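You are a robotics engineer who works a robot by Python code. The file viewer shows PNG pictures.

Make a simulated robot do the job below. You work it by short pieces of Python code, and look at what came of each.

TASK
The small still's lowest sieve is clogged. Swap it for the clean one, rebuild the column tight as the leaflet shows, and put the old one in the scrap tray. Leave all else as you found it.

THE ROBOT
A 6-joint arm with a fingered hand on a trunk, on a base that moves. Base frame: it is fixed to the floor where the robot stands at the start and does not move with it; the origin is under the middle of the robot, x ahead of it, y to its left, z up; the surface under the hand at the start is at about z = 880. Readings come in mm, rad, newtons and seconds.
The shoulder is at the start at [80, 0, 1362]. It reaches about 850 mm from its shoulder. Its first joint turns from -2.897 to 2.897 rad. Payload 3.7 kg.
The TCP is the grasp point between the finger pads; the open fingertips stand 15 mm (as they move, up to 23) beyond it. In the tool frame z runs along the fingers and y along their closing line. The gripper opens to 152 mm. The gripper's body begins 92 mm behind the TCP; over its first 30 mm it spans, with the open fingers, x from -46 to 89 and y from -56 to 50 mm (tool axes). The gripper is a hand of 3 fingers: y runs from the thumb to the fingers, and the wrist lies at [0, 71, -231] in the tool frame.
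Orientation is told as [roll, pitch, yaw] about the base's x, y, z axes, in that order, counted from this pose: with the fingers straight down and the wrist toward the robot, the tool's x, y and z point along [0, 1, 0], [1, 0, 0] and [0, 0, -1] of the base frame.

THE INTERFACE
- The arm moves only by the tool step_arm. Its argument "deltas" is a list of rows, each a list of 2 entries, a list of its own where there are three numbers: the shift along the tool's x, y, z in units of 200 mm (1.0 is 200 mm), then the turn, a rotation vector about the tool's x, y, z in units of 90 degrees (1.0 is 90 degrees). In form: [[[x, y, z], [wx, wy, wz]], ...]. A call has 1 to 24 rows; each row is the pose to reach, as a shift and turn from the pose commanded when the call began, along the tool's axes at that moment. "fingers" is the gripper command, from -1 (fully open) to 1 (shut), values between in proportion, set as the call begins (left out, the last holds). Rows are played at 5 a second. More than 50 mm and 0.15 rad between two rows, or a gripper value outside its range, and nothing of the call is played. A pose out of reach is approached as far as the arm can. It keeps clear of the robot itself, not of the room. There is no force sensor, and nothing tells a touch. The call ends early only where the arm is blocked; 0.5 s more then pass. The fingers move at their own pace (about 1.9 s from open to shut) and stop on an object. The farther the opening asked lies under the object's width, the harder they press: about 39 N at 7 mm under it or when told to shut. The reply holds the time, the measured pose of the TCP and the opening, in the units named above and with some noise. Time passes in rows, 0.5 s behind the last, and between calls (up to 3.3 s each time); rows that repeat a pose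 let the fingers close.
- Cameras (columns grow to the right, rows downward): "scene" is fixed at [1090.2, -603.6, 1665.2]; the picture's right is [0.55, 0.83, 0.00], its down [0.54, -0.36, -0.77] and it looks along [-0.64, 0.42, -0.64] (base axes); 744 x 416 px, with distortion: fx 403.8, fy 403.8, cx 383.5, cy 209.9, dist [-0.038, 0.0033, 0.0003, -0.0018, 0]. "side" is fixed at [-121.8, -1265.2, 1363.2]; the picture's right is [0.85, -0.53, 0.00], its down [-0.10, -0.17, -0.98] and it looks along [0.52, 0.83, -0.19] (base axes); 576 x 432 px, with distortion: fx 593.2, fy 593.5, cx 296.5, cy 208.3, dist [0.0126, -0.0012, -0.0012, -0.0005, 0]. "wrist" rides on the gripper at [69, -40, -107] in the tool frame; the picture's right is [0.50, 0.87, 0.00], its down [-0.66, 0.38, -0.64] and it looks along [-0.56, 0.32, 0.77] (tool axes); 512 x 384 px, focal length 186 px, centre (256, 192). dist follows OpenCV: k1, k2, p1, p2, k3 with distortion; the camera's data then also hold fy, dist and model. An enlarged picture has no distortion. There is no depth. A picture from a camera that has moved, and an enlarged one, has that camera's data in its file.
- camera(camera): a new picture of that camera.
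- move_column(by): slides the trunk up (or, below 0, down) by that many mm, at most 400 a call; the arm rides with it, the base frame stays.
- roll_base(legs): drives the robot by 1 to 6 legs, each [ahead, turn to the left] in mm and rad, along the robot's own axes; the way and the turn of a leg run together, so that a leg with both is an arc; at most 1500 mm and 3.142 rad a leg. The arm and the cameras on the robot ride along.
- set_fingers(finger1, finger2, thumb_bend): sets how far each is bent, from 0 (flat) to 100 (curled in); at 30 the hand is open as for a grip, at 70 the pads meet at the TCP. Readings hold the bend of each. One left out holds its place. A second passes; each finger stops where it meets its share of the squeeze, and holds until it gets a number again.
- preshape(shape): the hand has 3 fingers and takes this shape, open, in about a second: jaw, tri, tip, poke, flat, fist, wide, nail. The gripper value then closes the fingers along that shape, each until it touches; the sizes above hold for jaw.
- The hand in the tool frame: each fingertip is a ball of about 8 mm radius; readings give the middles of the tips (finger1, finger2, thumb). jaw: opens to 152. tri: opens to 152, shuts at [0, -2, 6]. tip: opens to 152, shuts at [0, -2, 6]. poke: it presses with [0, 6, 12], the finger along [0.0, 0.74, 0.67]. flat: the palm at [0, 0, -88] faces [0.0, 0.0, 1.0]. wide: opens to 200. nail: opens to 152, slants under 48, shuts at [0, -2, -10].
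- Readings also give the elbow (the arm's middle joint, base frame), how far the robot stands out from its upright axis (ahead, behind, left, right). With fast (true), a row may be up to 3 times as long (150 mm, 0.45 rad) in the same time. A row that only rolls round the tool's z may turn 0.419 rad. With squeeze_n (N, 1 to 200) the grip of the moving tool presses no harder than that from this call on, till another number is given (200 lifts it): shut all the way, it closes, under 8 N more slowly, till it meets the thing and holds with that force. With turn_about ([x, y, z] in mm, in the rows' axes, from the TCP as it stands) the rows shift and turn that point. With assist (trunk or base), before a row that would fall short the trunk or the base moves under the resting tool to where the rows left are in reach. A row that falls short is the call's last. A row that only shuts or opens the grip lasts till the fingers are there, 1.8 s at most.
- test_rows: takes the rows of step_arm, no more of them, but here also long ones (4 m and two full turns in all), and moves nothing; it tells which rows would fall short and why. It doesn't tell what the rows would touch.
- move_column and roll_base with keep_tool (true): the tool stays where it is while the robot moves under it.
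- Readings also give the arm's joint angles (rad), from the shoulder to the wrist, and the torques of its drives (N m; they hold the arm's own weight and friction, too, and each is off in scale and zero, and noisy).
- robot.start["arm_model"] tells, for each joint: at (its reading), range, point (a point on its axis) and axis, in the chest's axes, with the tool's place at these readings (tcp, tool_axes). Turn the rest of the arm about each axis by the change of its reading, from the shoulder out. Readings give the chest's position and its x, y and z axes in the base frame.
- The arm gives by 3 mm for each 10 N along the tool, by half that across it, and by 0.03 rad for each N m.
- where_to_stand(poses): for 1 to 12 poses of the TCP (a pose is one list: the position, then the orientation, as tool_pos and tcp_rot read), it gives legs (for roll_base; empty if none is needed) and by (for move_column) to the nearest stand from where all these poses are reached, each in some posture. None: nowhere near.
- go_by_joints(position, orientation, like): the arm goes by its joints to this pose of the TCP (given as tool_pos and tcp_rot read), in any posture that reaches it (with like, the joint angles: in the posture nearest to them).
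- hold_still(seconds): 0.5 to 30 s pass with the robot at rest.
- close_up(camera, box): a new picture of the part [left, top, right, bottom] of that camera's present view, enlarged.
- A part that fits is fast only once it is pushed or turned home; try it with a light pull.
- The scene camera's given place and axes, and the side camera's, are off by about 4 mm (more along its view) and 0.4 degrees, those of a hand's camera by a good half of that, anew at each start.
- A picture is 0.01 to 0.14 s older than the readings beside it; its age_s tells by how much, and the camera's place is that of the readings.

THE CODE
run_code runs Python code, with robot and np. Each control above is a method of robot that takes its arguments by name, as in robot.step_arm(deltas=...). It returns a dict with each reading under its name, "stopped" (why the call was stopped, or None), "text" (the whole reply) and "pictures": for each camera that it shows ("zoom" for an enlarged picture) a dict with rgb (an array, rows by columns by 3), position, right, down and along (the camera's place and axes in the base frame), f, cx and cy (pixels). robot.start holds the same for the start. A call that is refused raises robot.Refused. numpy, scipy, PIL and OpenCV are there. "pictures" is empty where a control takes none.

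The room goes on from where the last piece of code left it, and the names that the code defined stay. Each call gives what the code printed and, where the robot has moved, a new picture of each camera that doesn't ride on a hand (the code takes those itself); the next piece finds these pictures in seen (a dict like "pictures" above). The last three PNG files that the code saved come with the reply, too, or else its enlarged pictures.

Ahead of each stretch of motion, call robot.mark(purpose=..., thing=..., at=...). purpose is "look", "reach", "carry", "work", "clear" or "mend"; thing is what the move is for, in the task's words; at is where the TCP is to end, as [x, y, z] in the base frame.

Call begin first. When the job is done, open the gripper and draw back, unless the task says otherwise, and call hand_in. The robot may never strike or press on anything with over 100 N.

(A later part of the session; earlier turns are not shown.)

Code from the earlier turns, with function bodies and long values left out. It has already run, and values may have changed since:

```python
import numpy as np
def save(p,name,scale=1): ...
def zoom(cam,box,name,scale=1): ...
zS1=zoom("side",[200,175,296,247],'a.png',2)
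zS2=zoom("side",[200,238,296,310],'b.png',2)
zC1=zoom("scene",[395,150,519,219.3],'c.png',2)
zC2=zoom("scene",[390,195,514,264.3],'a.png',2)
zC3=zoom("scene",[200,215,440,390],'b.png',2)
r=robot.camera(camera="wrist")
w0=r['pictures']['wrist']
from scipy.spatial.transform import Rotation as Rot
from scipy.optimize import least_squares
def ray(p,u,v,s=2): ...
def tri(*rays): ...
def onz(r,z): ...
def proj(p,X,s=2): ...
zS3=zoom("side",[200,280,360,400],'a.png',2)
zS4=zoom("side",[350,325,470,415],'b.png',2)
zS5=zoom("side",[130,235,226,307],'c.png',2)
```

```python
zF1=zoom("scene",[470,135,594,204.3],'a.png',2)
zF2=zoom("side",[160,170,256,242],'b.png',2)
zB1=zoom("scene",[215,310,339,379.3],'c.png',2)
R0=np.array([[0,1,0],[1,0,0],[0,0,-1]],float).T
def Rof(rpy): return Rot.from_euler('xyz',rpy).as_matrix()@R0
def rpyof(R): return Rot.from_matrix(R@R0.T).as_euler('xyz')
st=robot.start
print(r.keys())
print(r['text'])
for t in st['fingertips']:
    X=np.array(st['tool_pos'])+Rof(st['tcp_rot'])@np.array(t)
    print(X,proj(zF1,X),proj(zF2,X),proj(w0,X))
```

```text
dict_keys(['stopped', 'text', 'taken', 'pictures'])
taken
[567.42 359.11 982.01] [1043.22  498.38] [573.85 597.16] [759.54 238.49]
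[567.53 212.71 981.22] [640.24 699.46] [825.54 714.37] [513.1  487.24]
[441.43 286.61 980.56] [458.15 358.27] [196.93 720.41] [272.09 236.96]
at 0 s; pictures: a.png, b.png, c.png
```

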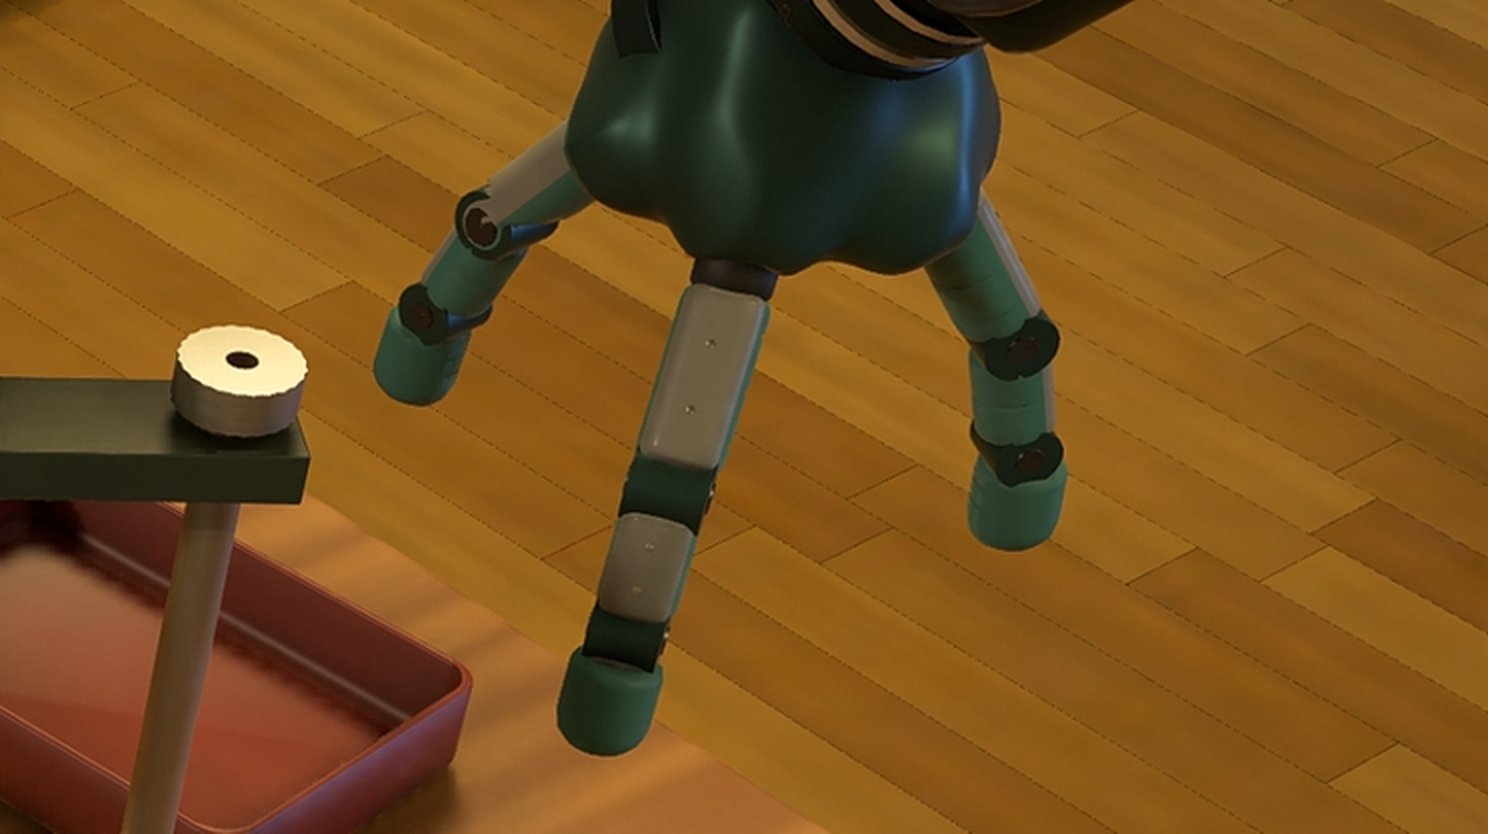

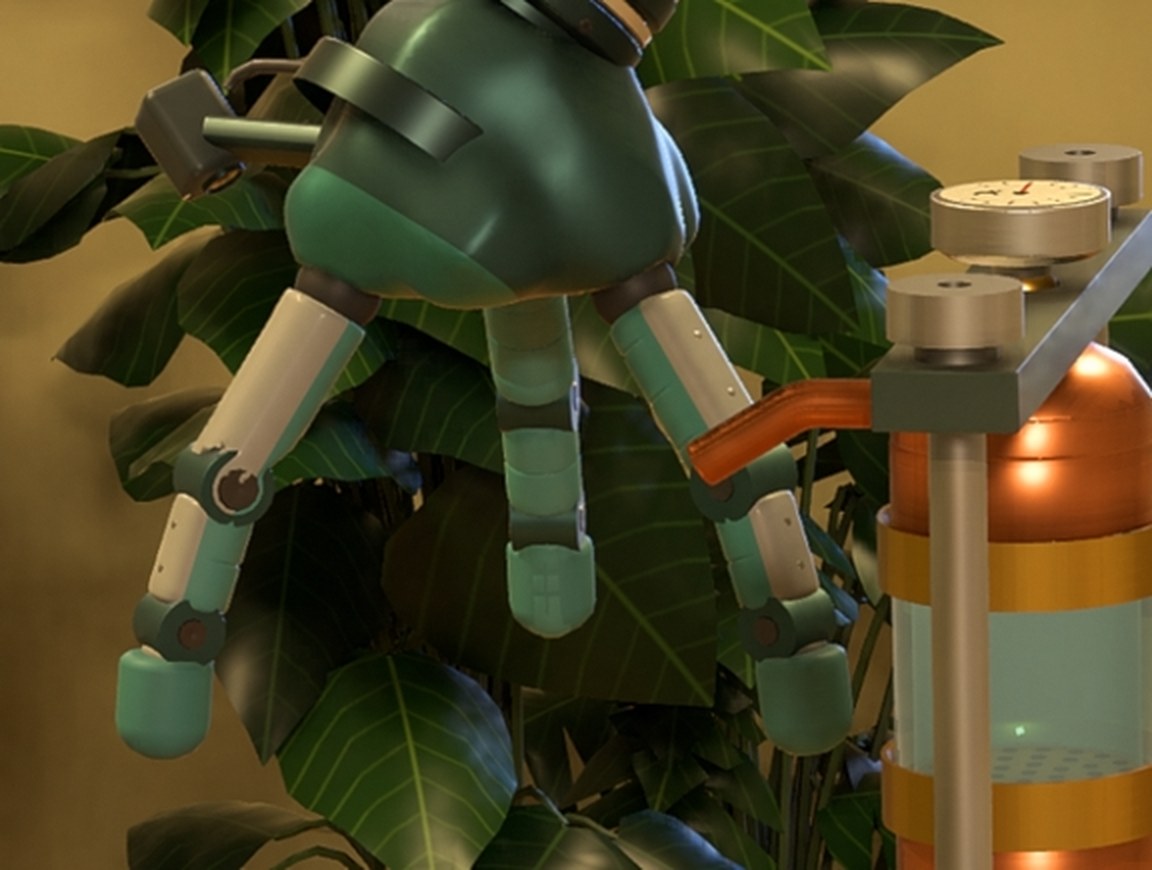

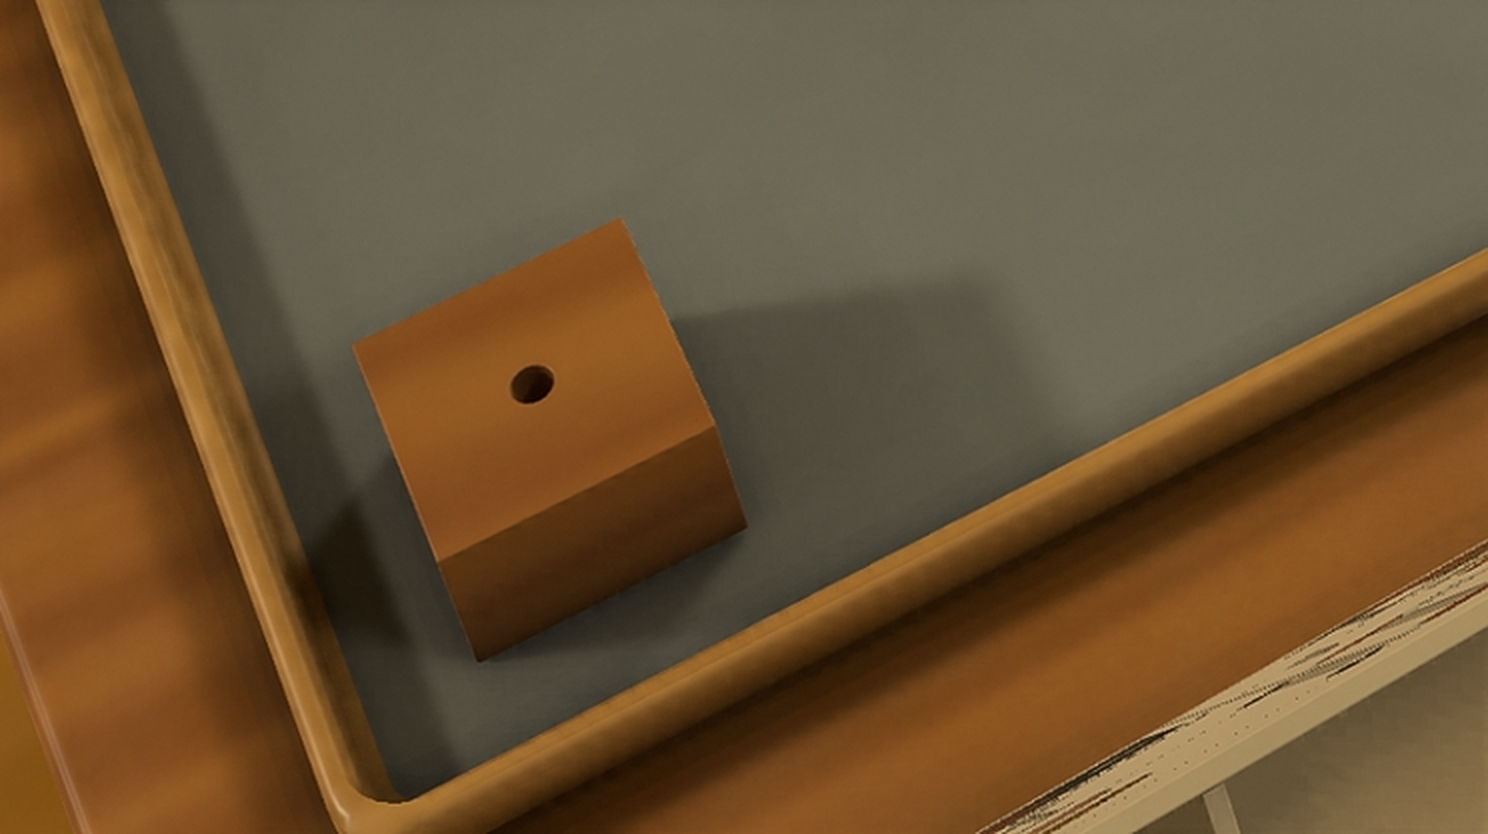

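```python
AM=robot.start['arm_model']
qa=np.array(AM['at']);qr=np.array(AM['range']);PT=np.array(AM['point']);AX=np.array(AM['axis'])
TCP0=np.array(AM['tcp']);TA=np.array(AM['tool_axes']).T
u,_,vt=np.linalg.svd(TA);TA=u@vt
JI=[0,1,3,4,5,6]
def fk(q,chest=np.array([0,0,1362.3]),pts=False):
    R=np.eye(3);t=np.zeros(3);P=[]
    for i in JI:
        P.append(R@PT[i]+t+chest)
        Ri=Rot.from_rotvec(AX[i]/np.linalg.norm(AX[i])*(q[i]-qa[i])).as_matrix()
        ti=PT[i]-Ri@PT[i]
        t=R@ti+t;R=R@Ri
    if pts: return R@TCP0+t+chest,R@TA,np.array(P)
    return R@TCP0+t+chest,R@TA
def ik(p,R,q0,chest=np.array([0,0,1362.3]),lim=True):
    def f(x):
        q=np.zeros(7);q[JI]=x
        pp,RR=fk(q,chest)
        return np.r_[pp-p,200*Rot.from_matrix(RR@R.T).as_rotvec()]
    x0=np.array(q0)[JI]
    if lim:
        lo,hi=qr[JI,0],qr[JI,1]
        s=least_squares(f,np.clip(x0,lo+1e-4,hi-1e-4),bounds=(lo,hi),max_nfev=60)
    else: s=least_squares(f,x0,method='lm')
    q=np.zeros(7);q[JI]=s.x
    return q,np.linalg.norm(s.fun)
print(fk(st['joint angles']))
for name,p in (('nutA',[463,-77,1133]),('nutB',[558,56,1133])):
  for h in (1362.3,1470):
    print(name,h)
    ch=np.array([0,0,h])
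    for sg in (1,-1):
        q=qa.copy()
        for yaw in np.arange(0,3.7,0.4)*sg:
            q,e=ik(np.array(p,float),Rof([0,0,yaw]),q,ch,lim=False)
            ok=np.all((q>=qr[:,0]-1e-6)&(q<=qr[:,1]+1e-6))
            print('  ',round(yaw,1),q,round(e,1),ok)
```

```text
(array([524.1 , 286.62, 987.71]), array([[ 0.,  1.,  0.],
       [ 1., -0.,  0.],
       [ 0.,  0., -1.]]))
nutA 1362.3
   0.0 [ 0.17  2.08  0.   -1.2  -0.11 -1.57 -0.13] 0.0 False
   0.4 [ 0.11  2.09  0.   -1.25 -0.32 -1.48 -0.38] 0.0 False
   0.8 [ 0.06  2.13  0.   -1.33 -0.53 -1.33 -0.59] 0.0 False
   1.2 [ 0.03  2.17  0.   -1.45 -0.74 -1.12 -0.76] 0.0 False
   1.6 [ 0.02  2.21  0.   -1.57 -0.98 -0.89 -0.88] 0.0 False
   2.0 [ 0.04  2.25  0.   -1.69 -1.29 -0.64 -0.92] 0.0 False
   2.4 [ 0.09  2.28  0.   -1.78 -1.77 -0.41 -0.82] 0.0 False
   2.8 [ 0.17  2.29  0.   -1.82 -2.67 -0.25 -0.32] 0.0 False
   3.2 [ 0.25  2.29  0.   -1.81 -3.93 -0.28  0.53] 0.0 False
   3.6 [ 0.33  2.27  0.   -1.75 -4.67 -0.47  0.87] 0.0 False
   -0.0 [ 0.17  2.08  0.   -1.2  -0.11 -1.57 -0.13] 0.0 False
   -0.4 [ 0.23  2.08  0.   -1.2   0.11 -1.57  0.13] 0.0 False
   -0.8 [ 0.29  2.09  0.   -1.25  0.32 -1.48  0.38] 0.0 False
   -1.2 [ 0.34  2.13  0.   -1.34  0.53 -1.33  0.59] 0.0 False
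   -1.6 [ 0.37  2.17  0.   -1.45  0.74 -1.12  0.76] 0.0 False
   -2.0 [ 0.38  2.21  0.   -1.57  0.98 -0.88  0.88] 0.0 False
   -2.4 [ 0.36  2.25  0.   -1.69  1.3  -0.64  0.92] 0.0 False
   -2.8 [ 0.31  2.28  0.   -1.78  1.78 -0.41  0.82] 0.0 False
   -3.2 [ 0.23  2.29  0.   -1.82  2.68 -0.25  0.31] 0.0 False
   -3.6 [ 0.14  2.29  0.   -1.81  3.94 -0.28 -0.53] 0.0 False
nutA 1470
   0.0 [ 0.17  1.82  0.   -1.14 -0.11 -1.38 -0.11] 0.0 False
   0.4 [ 0.11  1.84  0.   -1.18 -0.33 -1.3  -0.31] 0.0 False
   0.8 [ 0.06  1.86  0.   -1.27 -0.56 -1.15 -0.48] 0.0 False
   1.2 [ 0.03  1.89  0.   -1.38 -0.82 -0.97 -0.58] 0.0 False
   1.6 [ 0.02  1.91  0.   -1.51 -1.16 -0.77 -0.6 ] 0.0 False
   2.0 [ 0.04  1.93  0.   -1.62 -1.64 -0.61 -0.5 ] 0.0 False
   2.4 [ 0.09  1.94  0.   -1.71 -2.25 -0.53 -0.28] 0.0 False
   2.8 [ 0.17  1.94  0.   -1.75 -2.91 -0.51 -0.07] 0.0 False
   3.2 [ 0.25  1.94  0.   -1.74 -3.56 -0.51  0.12] 0.0 False
   3.6 [ 0.33  1.94  0.   -1.69 -4.21 -0.54  0.35] 0.0 False
   -0.0 [ 0.17  1.82  0.   -1.14 -0.11 -1.38 -0.11] 0.0 False
   -0.4 [ 0.23  1.82  0.   -1.14  0.11 -1.38  0.11] 0.0 False
   -0.8 [ 0.29  1.84  0.   -1.19  0.33 -1.3   0.31] 0.0 False
   -1.2 [ 0.34  1.86  0.   -1.27  0.56 -1.15  0.48] 0.0 False
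   -1.6 [ 0.37  1.89  0.   -1.39  0.83 -0.97  0.58] 0.0 False
   -2.0 [ 0.38  1.91  0.   -1.51  1.17 -0.77  0.6 ] 0.0 False
   -2.4 [ 0.36  1.93  0.   -1.62  1.65 -0.61  0.49] 0.0 False
   -2.8 [ 0.31  1.94  0.   -1.71  2.26 -0.53  0.28] 0.0 False
   -3.2 [ 0.23  1.94  0.   -1.75  2.92 -0.51  0.07] 0.0 False
   -3.6 [ 0.14  1.94  0.   -1.74  3.56 -0.51 -0.13] 0.0 False
nutB 1362.3
   0.0 [-0.1   1.85  0.   -0.63  0.07 -1.91  0.1 ] 0.0 False
   0.4 [-0.15  1.85  0.   -0.65 -0.17 -1.88 -0.24] 0.0 False
   0.8 [-0.2   1.89  0.   -0.74 -0.38 -1.74 -0.55] 0.0 False
   1.2 [-0.24  1.94  0.   -0.87 -0.56 -1.53 -0.81] 0.0 False
   1.6 [-0.26  2.01  0.   -1.03 -0.72 -1.26 -1.01] 0.0 False
   2.0 [-0.26  2.07  0.   -1.18 -0.88 -0.97 -1.19] 0.0 False
   2.4 [-0.24  2.12  0.   -1.31 -1.05 -0.66 -1.35] 0.0 False
   2.8 [-0.19  2.15  0.   -1.4  -1.23 -0.35 -1.51] 0.0 False
   3.2 [-0.13  2.17  0.   -1.44 -0.99 -0.05 -2.1 ] 0.0 False
   3.6 [-0.06  2.16  0.   -1.42 -1.88  0.26 -1.57] 0.0 False
   -0.0 [-0.1   1.85  0.   -0.63  0.07 -1.91  0.1 ] 0.0 False
   -0.4 [-0.05  1.87  0.   -0.69  0.29 -1.81  0.43] 0.0 False
   -0.8 [-0.01  1.92  0.   -0.81  0.48 -1.62  0.71] 0.0 False
   -1.2 [ 0.02  1.98  0.   -0.96  0.65 -1.38  0.93] 0.0 False
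   -1.6 [ 0.03  2.04  0.   -1.12  0.81 -1.09  1.12] 0.0 False
   -2.0 [ 0.02  2.1   0.   -1.26  0.98 -0.79  1.28] 0.0 False
   -2.4 [-0.02  2.14  0.   -1.37  1.16 -0.48  1.44] 0.0 False
   -2.8 [-0.08  2.16  0.   -1.43  1.28 -0.17  1.66] 0.0 False
   -3.2 [-0.15  2.16  0.   -1.43  1.88  0.14  1.42] 0.0 False
   -3.6 [-0.21  2.14  0.   -1.38  1.97  0.45  1.68] 0.0 False
nutB 1470
   0.0 [-0.1   1.62  0.   -0.55  0.07 -1.76  0.09] 0.0 False
   0.4 [-0.15  1.62  0.   -0.57 -0.16 -1.74 -0.22] 0.0 False
   0.8 [-0.2   1.66  0.   -0.66 -0.37 -1.6  -0.5 ] 0.0 False
   1.2 [-0.24  1.71  0.   -0.8  -0.57 -1.39 -0.72] 0.0 False
   1.6 [-0.26  1.76  0.   -0.96 -0.76 -1.13 -0.89] 0.0 False
   2.0 [-0.26  1.81  0.   -1.11 -1.   -0.86 -1.  ] 0.0 False
   2.4 [-0.24  1.85  0.   -1.25 -1.31 -0.59 -1.03] 0.0 False
   2.8 [-0.19  1.88  0.   -1.34 -1.82 -0.34 -0.88] 0.0 False
   3.2 [-0.13  1.89  0.   -1.38 -2.91 -0.19 -0.18] 0.0 False
   3.6 [-0.06  1.88  0.   -1.36 -4.24 -0.28  0.77] 0.0 False
   -0.0 [-0.1   1.62  0.   -0.55  0.07 -1.76  0.09] 0.0 False
   -0.4 [-0.05  1.64  0.   -0.61  0.29 -1.67  0.39] 0.0 False
   -0.8 [-0.01  1.69  0.   -0.74  0.49 -1.48  0.63] 0.0 False
   -1.2 [ 0.02  1.74  0.   -0.89  0.68 -1.24  0.82] 0.0 False
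   -1.6 [ 0.03  1.8   0.   -1.05  0.89 -0.97  0.96] 0.0 False
   -2.0 [ 0.02  1.84  0.   -1.2   1.16 -0.7   1.03] 0.0 False
   -2.4 [-0.02  1.87  0.   -1.31  1.57 -0.44  0.98] 0.0 False
   -2.8 [-0.08  1.88  0.   -1.37  2.34 -0.23  0.58] 0.0 False
   -3.2 [-0.15  1.88  0.   -1.37  3.79 -0.22 -0.48] 0.0 False
   -3.6 [-0.21  1.87  0.   -1.32  4.65 -0.41 -0.96] 0.0 False
at 0 s; pictures: none, as the robot has not moved
```

```python
# fast analytic-ish IK with numeric jacobian from screw axes
AXn=AX/np.maximum(np.linalg.norm(AX,axis=1,keepdims=True),1e-9)
def rodr(a,t):
    K=np.array([[0,-a[2],a[1]],[a[2],0,-a[0]],[-a[1],a[0],0]])
    return np.eye(3)+np.sin(t)*K+(1-np.cos(t))*K@K
def fkj(q,chest,Rc=np.eye(3)):
    R=Rc.copy();t=np.array(chest,float);P=[];A=[]
    for i in JI:
        P.append(R@PT[i]+t);A.append(R@AXn[i])
        Ri=rodr(AXn[i],q[i]-qa[i]);t=R@(PT[i]-Ri@PT[i])+t;R=R@Ri
    p=R@TCP0+t;P=np.array(P);A=np.array(A)
    return p,R@TA,np.vstack([np.cross(A,p-P).T,200*A.T]),P
def ik2(p,R,q0,chest,Rc=np.eye(3),n=60):
    q=np.array(q0,float)
    for k in range(n):
        pp,RR,J,P=fkj(q,chest,Rc)
        e=np.r_[p-pp,200*Rot.from_matrix(R@RR.T).as_rotvec()]
        if np.linalg.norm(e)<0.05: break
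        dq=J.T@np.linalg.solve(J@J.T+25*np.eye(6),e)
        m=np.abs(dq).max()
        if m>0.3:dq*=0.3/m
        q[JI]+=dq;q=np.clip(q,qr[:,0],qr[:,1])
    return q,np.linalg.norm(e)
for z in (1139,):
  for h in (1362,1475):
    for d in (390,440,480,510,540,570,600):
        p=np.array([80+d,0,z],float);ok=[]
        q=np.array([0,1,0,0.8,0.5,-1.5,2.0])
        for yaw in np.arange(-3.3,0.05,0.1):
            qq,e=ik2(p,Rof([0,0,yaw]),np.array([0,1,0,0.8,0.5,-1.5,min(-yaw,2.9)]),[0,0,h])
            if e<0.5: ok.append((yaw,qq))
        print(z,h,d,(round(ok[0][0],1),round(ok[-1][0],1),len(ok),ok[0][1],ok[-1][1]) if ok else None)
```

```text
1139 1362 390 None
1139 1362 440 None
1139 1362 480 None
1139 1362 510 (np.float64(-2.9), np.float64(-2.3), 7, array([ 0.04,  0.85,  0.  ,  1.76,  0.19, -1.92,  2.99]), array([ 0.11,  0.89,  0.  ,  1.64,  0.61, -2.  ,  2.6 ]))
1139 1362 540 (np.float64(-2.9), np.float64(-2.0), 10, array([ 0.04,  0.9 ,  0.  ,  1.61,  0.18, -1.83,  2.97]), array([ 0.12,  1.  ,  0.  ,  1.36,  0.74, -2.  ,  2.32]))
1139 1362 570 (np.float64(-2.9), np.float64(-1.7), 13, array([ 0.03,  0.97,  0.  ,  1.44,  0.18, -1.73,  2.96]), array([ 0.12,  1.16,  0.  ,  0.99,  0.78, -2.  ,  1.97]))
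1139 1362 600 (np.float64(-2.9), np.float64(-1.6), 14, array([ 0.03,  1.05,  0.  ,  1.25,  0.17, -1.62,  2.94]), array([ 0.12,  1.37,  0.  ,  0.5 ,  0.73, -1.85,  1.7 ]))
1139 1475 390 (np.float64(-2.9), np.float64(-2.4), 6, array([ 0.05,  0.36,  0.  ,  2.22,  0.2 , -1.89,  2.98]), array([ 0.14,  0.4 ,  0.  ,  2.14,  0.57, -1.98,  2.64]))
1139 1475 440 (np.float64(-2.9), np.float64(-2.1), 9, array([ 0.04,  0.46,  0.  ,  2.02,  0.19, -1.8 ,  2.96]), array([ 0.15,  0.54,  0.  ,  1.86,  0.71, -1.99,  2.38]))
1139 1475 480 (np.float64(-2.9), np.float64(-1.9), 11, array([ 0.04,  0.55,  0.  ,  1.84,  0.18, -1.71,  2.95]), array([ 0.15,  0.67,  0.  ,  1.6 ,  0.76, -1.98,  2.17]))
1139 1475 510 (np.float64(-2.9), np.float64(-1.7), 13, array([ 0.04,  0.62,  0.  ,  1.7 ,  0.18, -1.64,  2.94]), array([ 0.14,  0.79,  0.  ,  1.35,  0.79, -2.  ,  1.95]))
1139 1475 540 (np.float64(-2.9), np.float64(-1.5), 15, array([ 0.04,  0.69,  0.  ,  1.55,  0.18, -1.56,  2.93]), array([ 0.13,  0.93,  0.  ,  1.04,  0.77, -2.  ,  1.69]))
1139 1475 570 (np.float64(-2.9), np.float64(-1.3), 17, array([ 0.03,  0.77,  0.  ,  1.38,  0.18, -1.47,  2.91]), array([ 0.11,  1.18,  0.  ,  0.5 ,  0.68, -1.9 ,  1.34]))
1139 1475 600 (np.float64(-3.0), np.float64(-1.7), 14, array([ 0.02,  0.86,  0.  ,  1.19,  0.1 , -1.36,  3.  ]), array([ 0.12,  1.21,  0.  ,  0.43,  0.7 , -1.62,  1.62]))
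at 0 s; pictures: none, as the robot has not moved
```

```python
zB2=zoom("scene",[300,215,424,284.3],'a.png',2)
zB3=zoom("scene",[310,265,434,334.3],'b.png',2)
zS6=zoom("side",[215,285,311,357],'c.png',2)
```

```text
at 0 s; pictures: a.png, b.png, c.png
```

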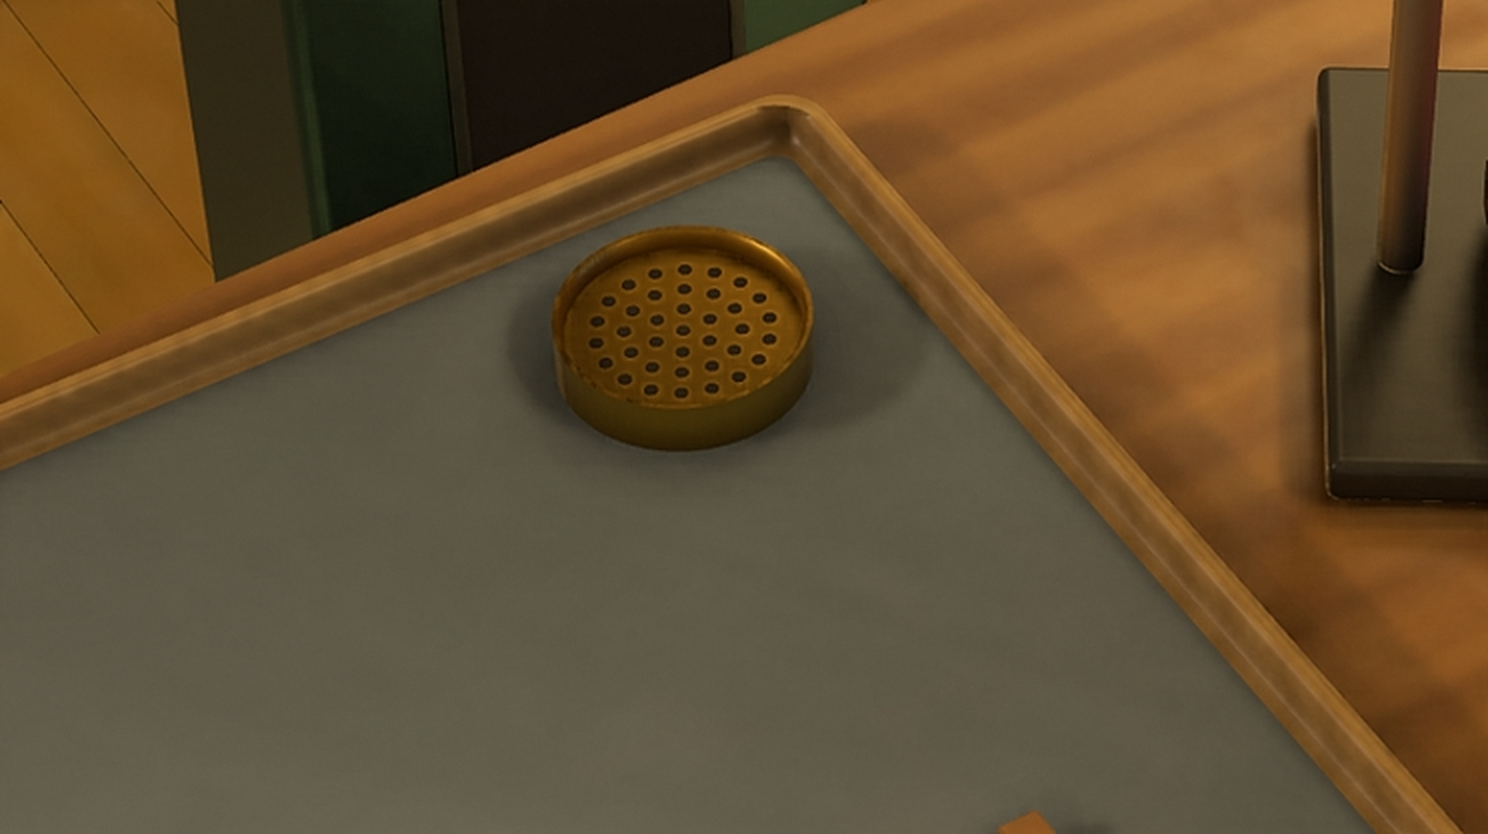

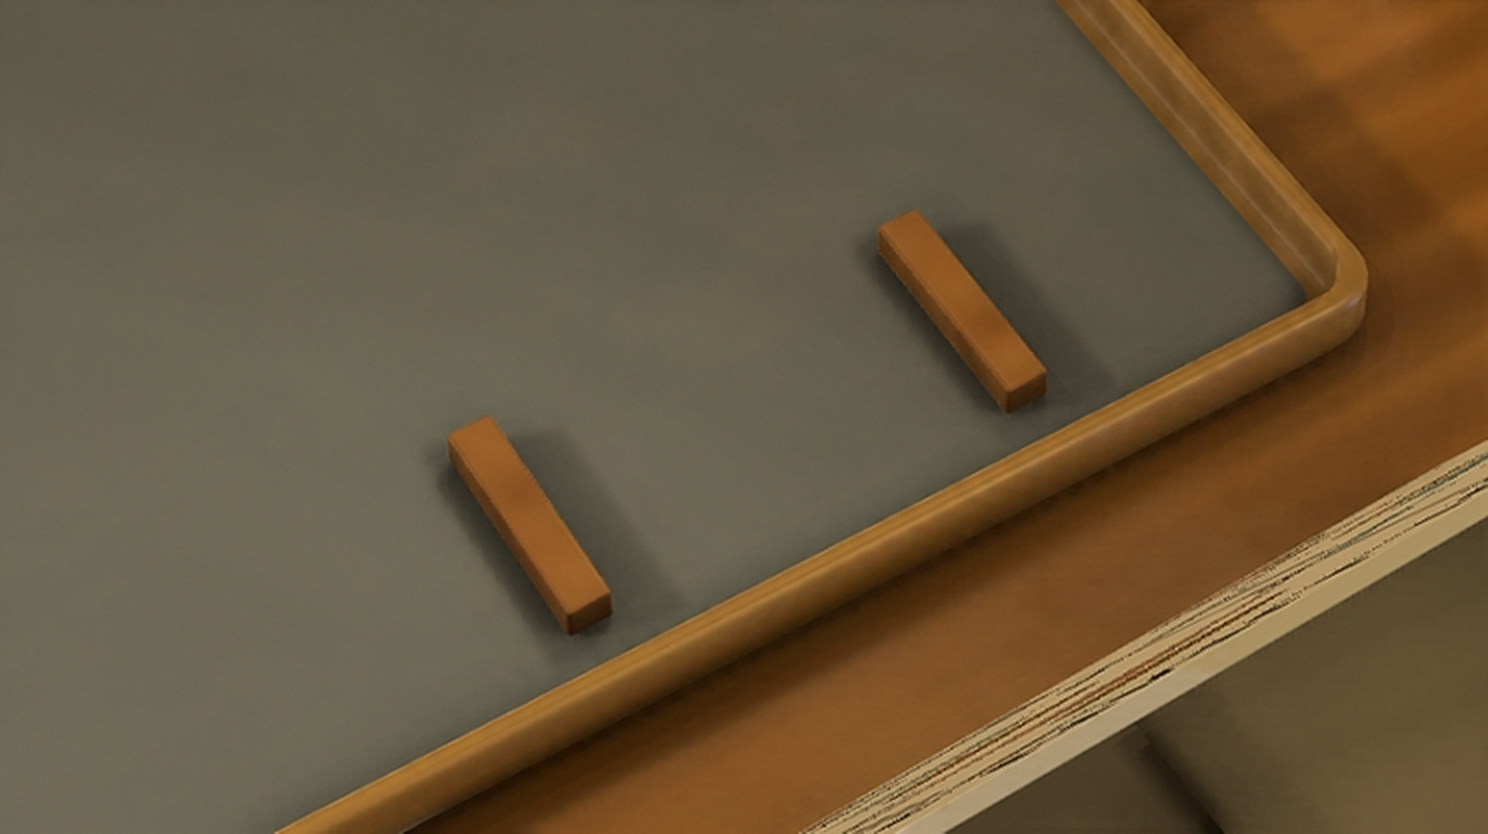

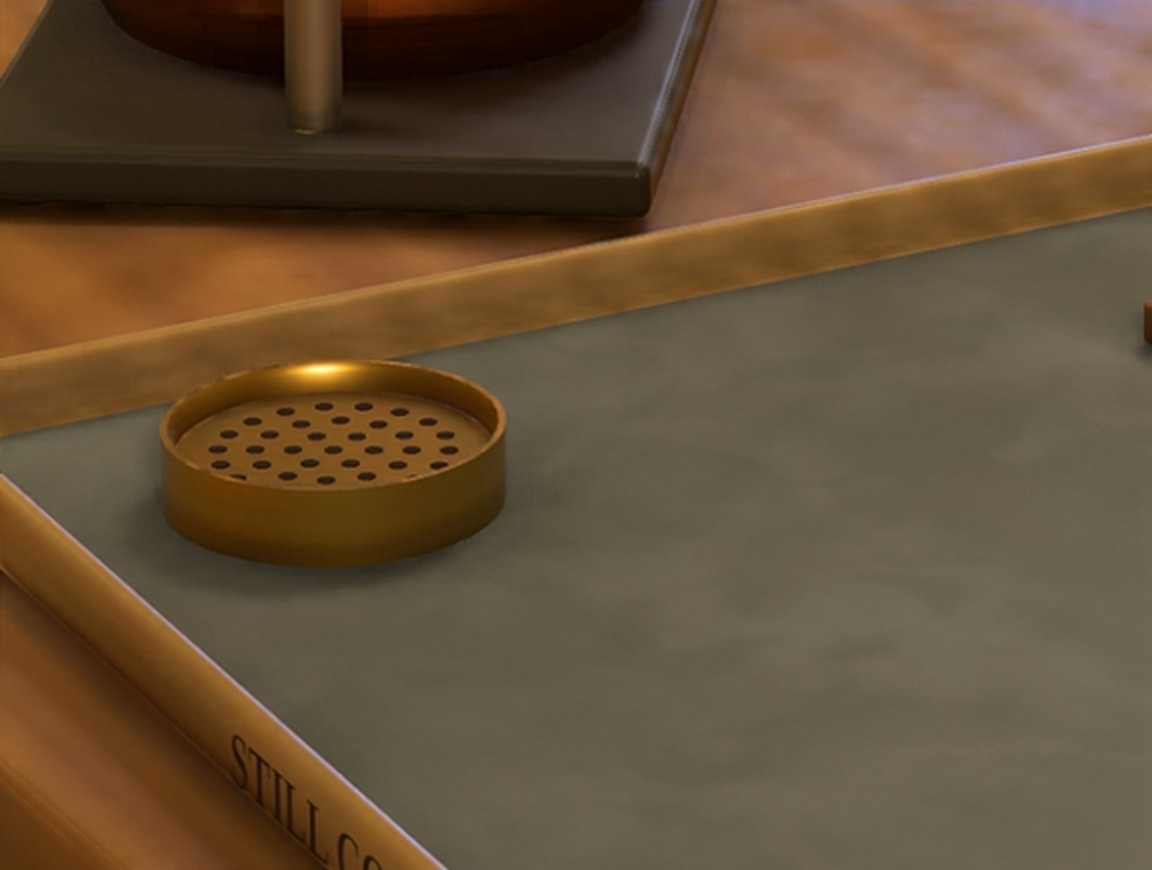

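```python
def camname(p):
    pos=np.array(p['position'])
    if np.linalg.norm(pos-[1090.2,-603.6,1665.2])<1: return 'scene'
    if np.linalg.norm(pos-[-121.8,-1265.2,1363.2])<1: return 'side'
    return 'wrist'
CAL={'scene':np.zeros(6),'side':np.zeros(6),'wrist':np.zeros(6)}
def cam(p,C=None):
    C=C or CAL
    c=C[camname(p)]
    M=np.array([p['right'],p['down'],p['along']],float).T
    u,_,vt=np.linalg.svd(M);M=u@vt
    return np.array(p['position'],float)+M@c[:3], M@Rot.from_rotvec(c[3:]).as_matrix()
def ray(p,u,v,s=2,C=None):
    o,M=cam(p,C);d=M@np.array([(u/s-p['cx'])/p['f'],(v/s-p['cy'])/p['f'],1])
    return o,d/np.linalg.norm(d)
def proj(p,X,s=2,C=None):
    o,M=cam(p,C);Y=(np.asarray(X,float)-o)@M
    return np.stack([Y[...,0]/Y[...,2]*p['f']+p['cx'],Y[...,1]/Y[...,2]*p['f']+p['cy']],-1)*s
def meta(p): return {k:v for k,v in p.items() if k!='rgb'}
PAIRS={
'nutA':[(zS1,475,225),(zC1,321,162)],'nutB':[(zS1,600,93),(zC1,1141,177)],'thermo':[(zS1,541,133),(zC1,733,151)],
'y1':[(zS1,538,313),(zC1,249,259)],'y1b':[(zS1,538,374),(zC1,251,304)],'y2':[(zS1,675,151),(zC1,1210,274)],'y3':[(zS1,392,311),(zC1,247,184)],
'sieve':[(zS6,333,450),(zB2,683,330)],'hole':[(zS4,619,275),(zB1,532,384)],
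'k1':[(zS4,424,256),(zB1,621,218)],'k2':[(zS4,632,197),(zB1,714,424)],'k3':[(zS4,817,300),(zB1,440,562)],'k4':[(zS4,604,360),(zB1,353,346)],'k3b':[(zS4,808,472),(zB1,478,661)],
'b1a':[(zS3,810,229),(zB3,878,230)],'b1b':[(zS3,948,199),(zB3,1008,391)],'b2a':[(zS3,993,340),(zB3,448,438)],'b2b':[(zS3,1137,307),(zB3,567,614)],
}
LEVEL=[['nutA','nutB'],['y1','y2','y3'],['hole','k1','k2','k3','k4'],['b1a','b1b','b2a','b2b']]
# fingertip observations: (picture,u,v,tcp pos,R,tip in tool frame)
TIPOBS=[]
P0=np.array(st['tool_pos']);Rst=Rof(st['tcp_rot']);tp=np.array([[72.8,42,6],[-72.8,42,6],[0,-84,6]])
for z,uv in ((zF1,[(1013,507),(606,708),(415,367)]),(zF2,[(551,594),(805,709),(162,713)])):
    for k in range(3): TIPOBS.append((meta(z),uv[k][0],uv[k][1],P0,Rst,tp[k]))
def rres(r,X):
    o,d=r;v=X-o;return v-d*(v@d)
def calib(verbose=True):
    def unpack(x): return {'scene':x[:6],'side':x[6:12],'wrist':np.zeros(6)}
    def f(x):
        C=unpack(x);res=[];Xs={}
        for k,ob in PAIRS.items():
            rs=[ray(p,u,v,2,C) for p,u,v in ob];X,_=tri(*rs);Xs[k]=X
            for r in rs: res+=list(rres(r,X)/0.25)
        for g in LEVEL:
            zz=np.array([Xs[k][2] for k in g]);res+=list((zz-zz.mean())/0.3)
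        res.append((Xs['k3b'][2]+9-Xs['b1a'][2])/3)
        for p,u,v,P,R,t in TIPOBS:
            rad=np.r_[t[:2],0];rad/=np.linalg.norm(rad)
            X=P+R@(t+rad*x[12]+np.array([0,0,x[13]]))
            res+=list(rres(ray(p,u,v,2,C),X)/0.7)
        for j in (0,6): res+=list(x[j:j+3]/[3,3,6])+list(x[j+3:j+6]/0.006)
        res+=[x[12]/3,(x[13]+1.5)/1]
        f.Xs=Xs
        return np.array(res)
    s=least_squares(f,np.zeros(14),x_scale=[1,1,1,.001,.001,.001]*2+[1,1])
    CAL['scene']=s.x[:6];CAL['side']=s.x[6:12];f(s.x)
    if verbose:
        print(s.x[:3],np.degrees(s.x[3:6]),s.x[6:9],np.degrees(s.x[9:12]),s.x[12:],s.cost)
        for k,ob in PAIRS.items(): print(k,*tri(*[ray(p,u,v) for p,u,v in ob]))
    return f.Xs
XS=calib()
```

```text
[ 2.95  2.05 -2.51] [0.35 0.21 0.26] [-0.45  0.19 -0.19] [0.02 0.22 0.  ] [ 1.89 -1.65] 14.240987735314148
nutA [ 468.33  -72.49 1134.4 ] [0.04, 0.04]
nutB [ 564.06   60.33 1134.38] [0.08, 0.08]
thermo [ 516.29   -6.07 1138.86] [0.05, 0.05]
y1 [ 471.41  -92.12 1120.24] [0.05, 0.05]
y1b [ 471.58  -91.04 1108.65] [0.22, 0.22]
y2 [ 583.19   63.4  1120.24] [0.27, 0.27]
y3 [ 449.26  -75.68 1120.12] [0.12, 0.12]
sieve [ 395.82 -222.53  892.68] [0.12, 0.12]
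hole [ 558.73 -558.39  916.68] [0.03, 0.03]
k1 [ 534.82 -532.78  916.21] [0.17, 0.17]
k2 [ 584.12 -534.63  916.61] [0.0, 0.0]
k3 [ 582.57 -583.8   916.11] [0.08, 0.08]
k4 [ 533.27 -582.11  916.33] [0.05, 0.05]
k3b [ 582.19 -584.    883.1 ] [0.12, 0.12]
b1a [ 555.62 -242.91  890.45] [0.27, 0.27]
b1b [ 604.98 -244.92  891.1 ] [0.07, 0.07]
b2a [ 551.97 -342.7   890.61] [0.41, 0.41]
b2b [ 601.13 -344.93  891.02] [0.05, 0.05]
at 0 s; pictures: none, as the robot has not moved
```

```python
C0=(XS['nutA'][:2]+XS['nutB'][:2])/2;print(C0)
def cylfront(p,u,v,c,r):
    o,d=ray(p,u,v);a=d[:2]@d[:2];b=(o[:2]-c)@d[:2];cc=(o[:2]-c)@(o[:2]-c)-r*r
    t=(-b-np.sqrt(b*b-a*cc))/a;return o+t*d
def lat(p,u,v,c):
    o,d=ray(p,u,v);n=np.array([d[1],-d[0]]);n/=np.linalg.norm(n)
    t=((c-o[:2])@d[:2])/(d[:2]@d[:2]);return round(float((o[:2]-c)@n),2),round(float(o[2]+t*d[2]),1)
print('thermo',lat(zS1,451,160,C0),lat(zS1,631,160,C0),cylfront(zS1,541,150,C0,18)[2],cylfront(zS1,541,199,C0,18)[2],cylfront(zS1,541,206,C0,16)[2])
A=XS['nutA'][:2];B=XS['nutB'][:2]
print('nutA',lat(zS1,406,250,A),lat(zS1,544,250,A),cylfront(zS1,475,237,A,13)[2],cylfront(zS1,475,289,A,13)[2],cylfront(zS1,475,306,A,8)[2],'collar',lat(zS1,434,297,A),lat(zS1,517,297,A))
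print('rod',lat(zS1,450,420,A),lat(zS1,507,420,A),lat(zS2,467,680,A),lat(zS2,522,680,A))
print('head',lat(zS1,411,420,C0),lat(zS1,679,420,C0))
print('s3',lat(zS1,398,490,C0),lat(zS1,693,490,C0),cylfront(zS1,546,483,C0,30)[2],cylfront(zS1,546,552,C0,30)[2])
print('glass',lat(zS1,415,620,C0),lat(zS1,681,620,C0))
print('s2',lat(zS1,402,725,C0),lat(zS1,695,725,C0),cylfront(zS1,548,723,C0,30)[2],cylfront(zS1,548,791,C0,30)[2])
print('cu',lat(zS2,419,100,C0),lat(zS2,683,100,C0))
print('s1',lat(zS2,406,205,C0),lat(zS2,697,205,C0),cylfront(zS2,551,205,C0,30)[2],cylfront(zS2,551,273,C0,30)[2],cylfront(zS2,551,312,C0,27)[2])
print('boiler',lat(zS2,246,470,C0),lat(zS2,864,470,C0))
sv=XS['sieve'][:2]
print('clean',lat(zS6,162,460,sv),lat(zS6,507,460,sv),cylfront(zS6,334,490,sv,30)[2],cylfront(zS6,334,566,sv,30)[2])
print('spout tip',lat(zS1,218,405,C0))
print('tray corners',[onz(ray(zC3,u,v),895) for u,v in ((965,38),(1238,350),(390,790),(222,338))])
print('table',[onz(ray(zC3,u,v),880) for u,v in ((128,378),(740,108),(985,0),(290,833))])
print('scrap',tri(ray(zS5,935,315),ray(zC1,1125,660)),tri(ray(zS5,712,221),ray(zC1,1372,497)),[onz(ray(zS5,u,v),908) for u,v in ((143,328),(345,436))])
sc=st['pictures']['scene'];sd=st['pictures']['side']
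print('leaflet',tri(ray(sc,495,271,1),ray(sd,389,184,1)),tri(ray(sc,263,402,1),ray(sd,538,213,1)),onz(ray(sd,337,298,1),882),onz(ray(sd,472,366,1),882))
print('hole dia',np.linalg.norm(onz(ray(zS4,597,275),916.6)-onz(ray(zS4,641,275),916.6)),'nut hole',np.linalg.norm(onz(ray(zC1,305,162),1134.4)-onz(ray(zC1,337,162),1134.4)))
```

```text
[516.19  -6.08]
thermo (-17.93, 1133.7) (17.91, 1133.2) 1138.3793718428183 1128.5806885258146 1126.8402086295675
nutA (-13.01, 1129.8) (12.91, 1129.4) 1134.3212272971548 1124.4492524265247 1120.2978738992804 collar (-7.93, 1120.7) (7.68, 1120.4)
rod (-5.36, 1096.9) (5.4, 1096.7) (-5.81, 894.7) (4.87, 894.3)
head (-26.91, 1081.0) (26.84, 1080.1)
s3 (-29.79, 1066.7) (29.48, 1065.6) 1073.7601914909806 1059.8183873083078
glass (-26.91, 1039.8) (26.73, 1038.7)
s2 (-29.96, 1018.0) (29.31, 1016.8) 1025.0277885950559 1011.1025739544109
cu (-27.06, 990.4) (26.53, 989.2)
s1 (-30.13, 968.4) (29.12, 967.0) 975.921289681746 961.8075938617949 952.798943732239
boiler (-63.82, 913.6) (62.86, 910.2)
clean (-29.25, 892.2) (30.01, 889.9) 897.5651519965136 883.9704432470011
spout tip (-65.26, 1085.2)
tray corners [array([ 344.51, -160.22,  895.  ]), array([ 627.82, -171.88,  895.  ]), array([ 613.23, -612.1 ,  895.  ]), array([ 328.46, -603.08,  895.  ])]
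table [array([ 313.2 , -650.78,  880.  ]), array([ 308.33, -296.74,  880.  ]), array([ 306.  , -121.62,  880.  ]), array([ 598.68, -653.41,  880.  ])]
scrap (array([493.75, 179.04, 909.33]), [0.02, 0.02]) (array([481.25, 281.34, 909.11]), [0.2, 0.2]) [array([340.03, 267.42, 908.  ]), array([351.35, 164.67, 908.  ])]
leaflet (array([ 813.2, -184.3, 1142.4]), [0.57, 0.57]) (array([ 808.82, -598.5 , 1145.4 ]), [1.55, 1.55]) [ 664.74 -182.36  882.  ] [ 662.42 -596.66  882.  ]
hole dia 7.946085277338055 nut hole 6.429047290818951
at 0 s; pictures: none, as the robot has not moved
```

```python
for poses in ([[[558.7,-558.4,930],[0,0,-3.3]],[[558.7,-558.4,990],[0,0,-3.3]]],
              [[[558.7,-558.4,930],[0,0,-3.3]],[[516,-6,1145],[0,0,-2.6]],[[516,-6,1200],[0,0,-2.6]]],
              [[[468,-72,1142],[0,0,-1.6]],[[468,-72,1142],[0,0,-2.9]]],
              [[[516,-6,1145],[0,0,-2.7]],[[516,-6,1200],[0,0,-2.7]]]):
    try:
        r=robot.where_to_stand(poses=poses);print(r['text'])
    except Exception as e:
        print(e)
        r=robot.where_to_stand(poses=[a+b for a,b in poses]);print(r['text'])
zz=zoom("wrist",[0,0,160,120],'a.png',2)
zz=zoom("scene",[270,0,600,240],'b.png',2)
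zz=zoom("side",[0,0,290,217],'c.png',2)
```

```text
a pose must be a list of 6 entries
legs: [[0.0, -1.571], [300.0, 0.0], [0.0, 1.571]]
by: -100.0
a pose must be a list of 6 entries
legs: [[0.0, -1.571], [375.0, 0.0], [0.0, 1.309]]
by: 0.0
a pose must be a list of 6 entries
legs: [[0.0, -1.571], [300.0, 0.0], [0.0, 1.571]]
by: 100.0
a pose must be a list of 6 entries
legs: [[-75.0, 0.0]]
by: 100.0
at 0 s; pictures: scene, side, a.png, b.png, c.png
```

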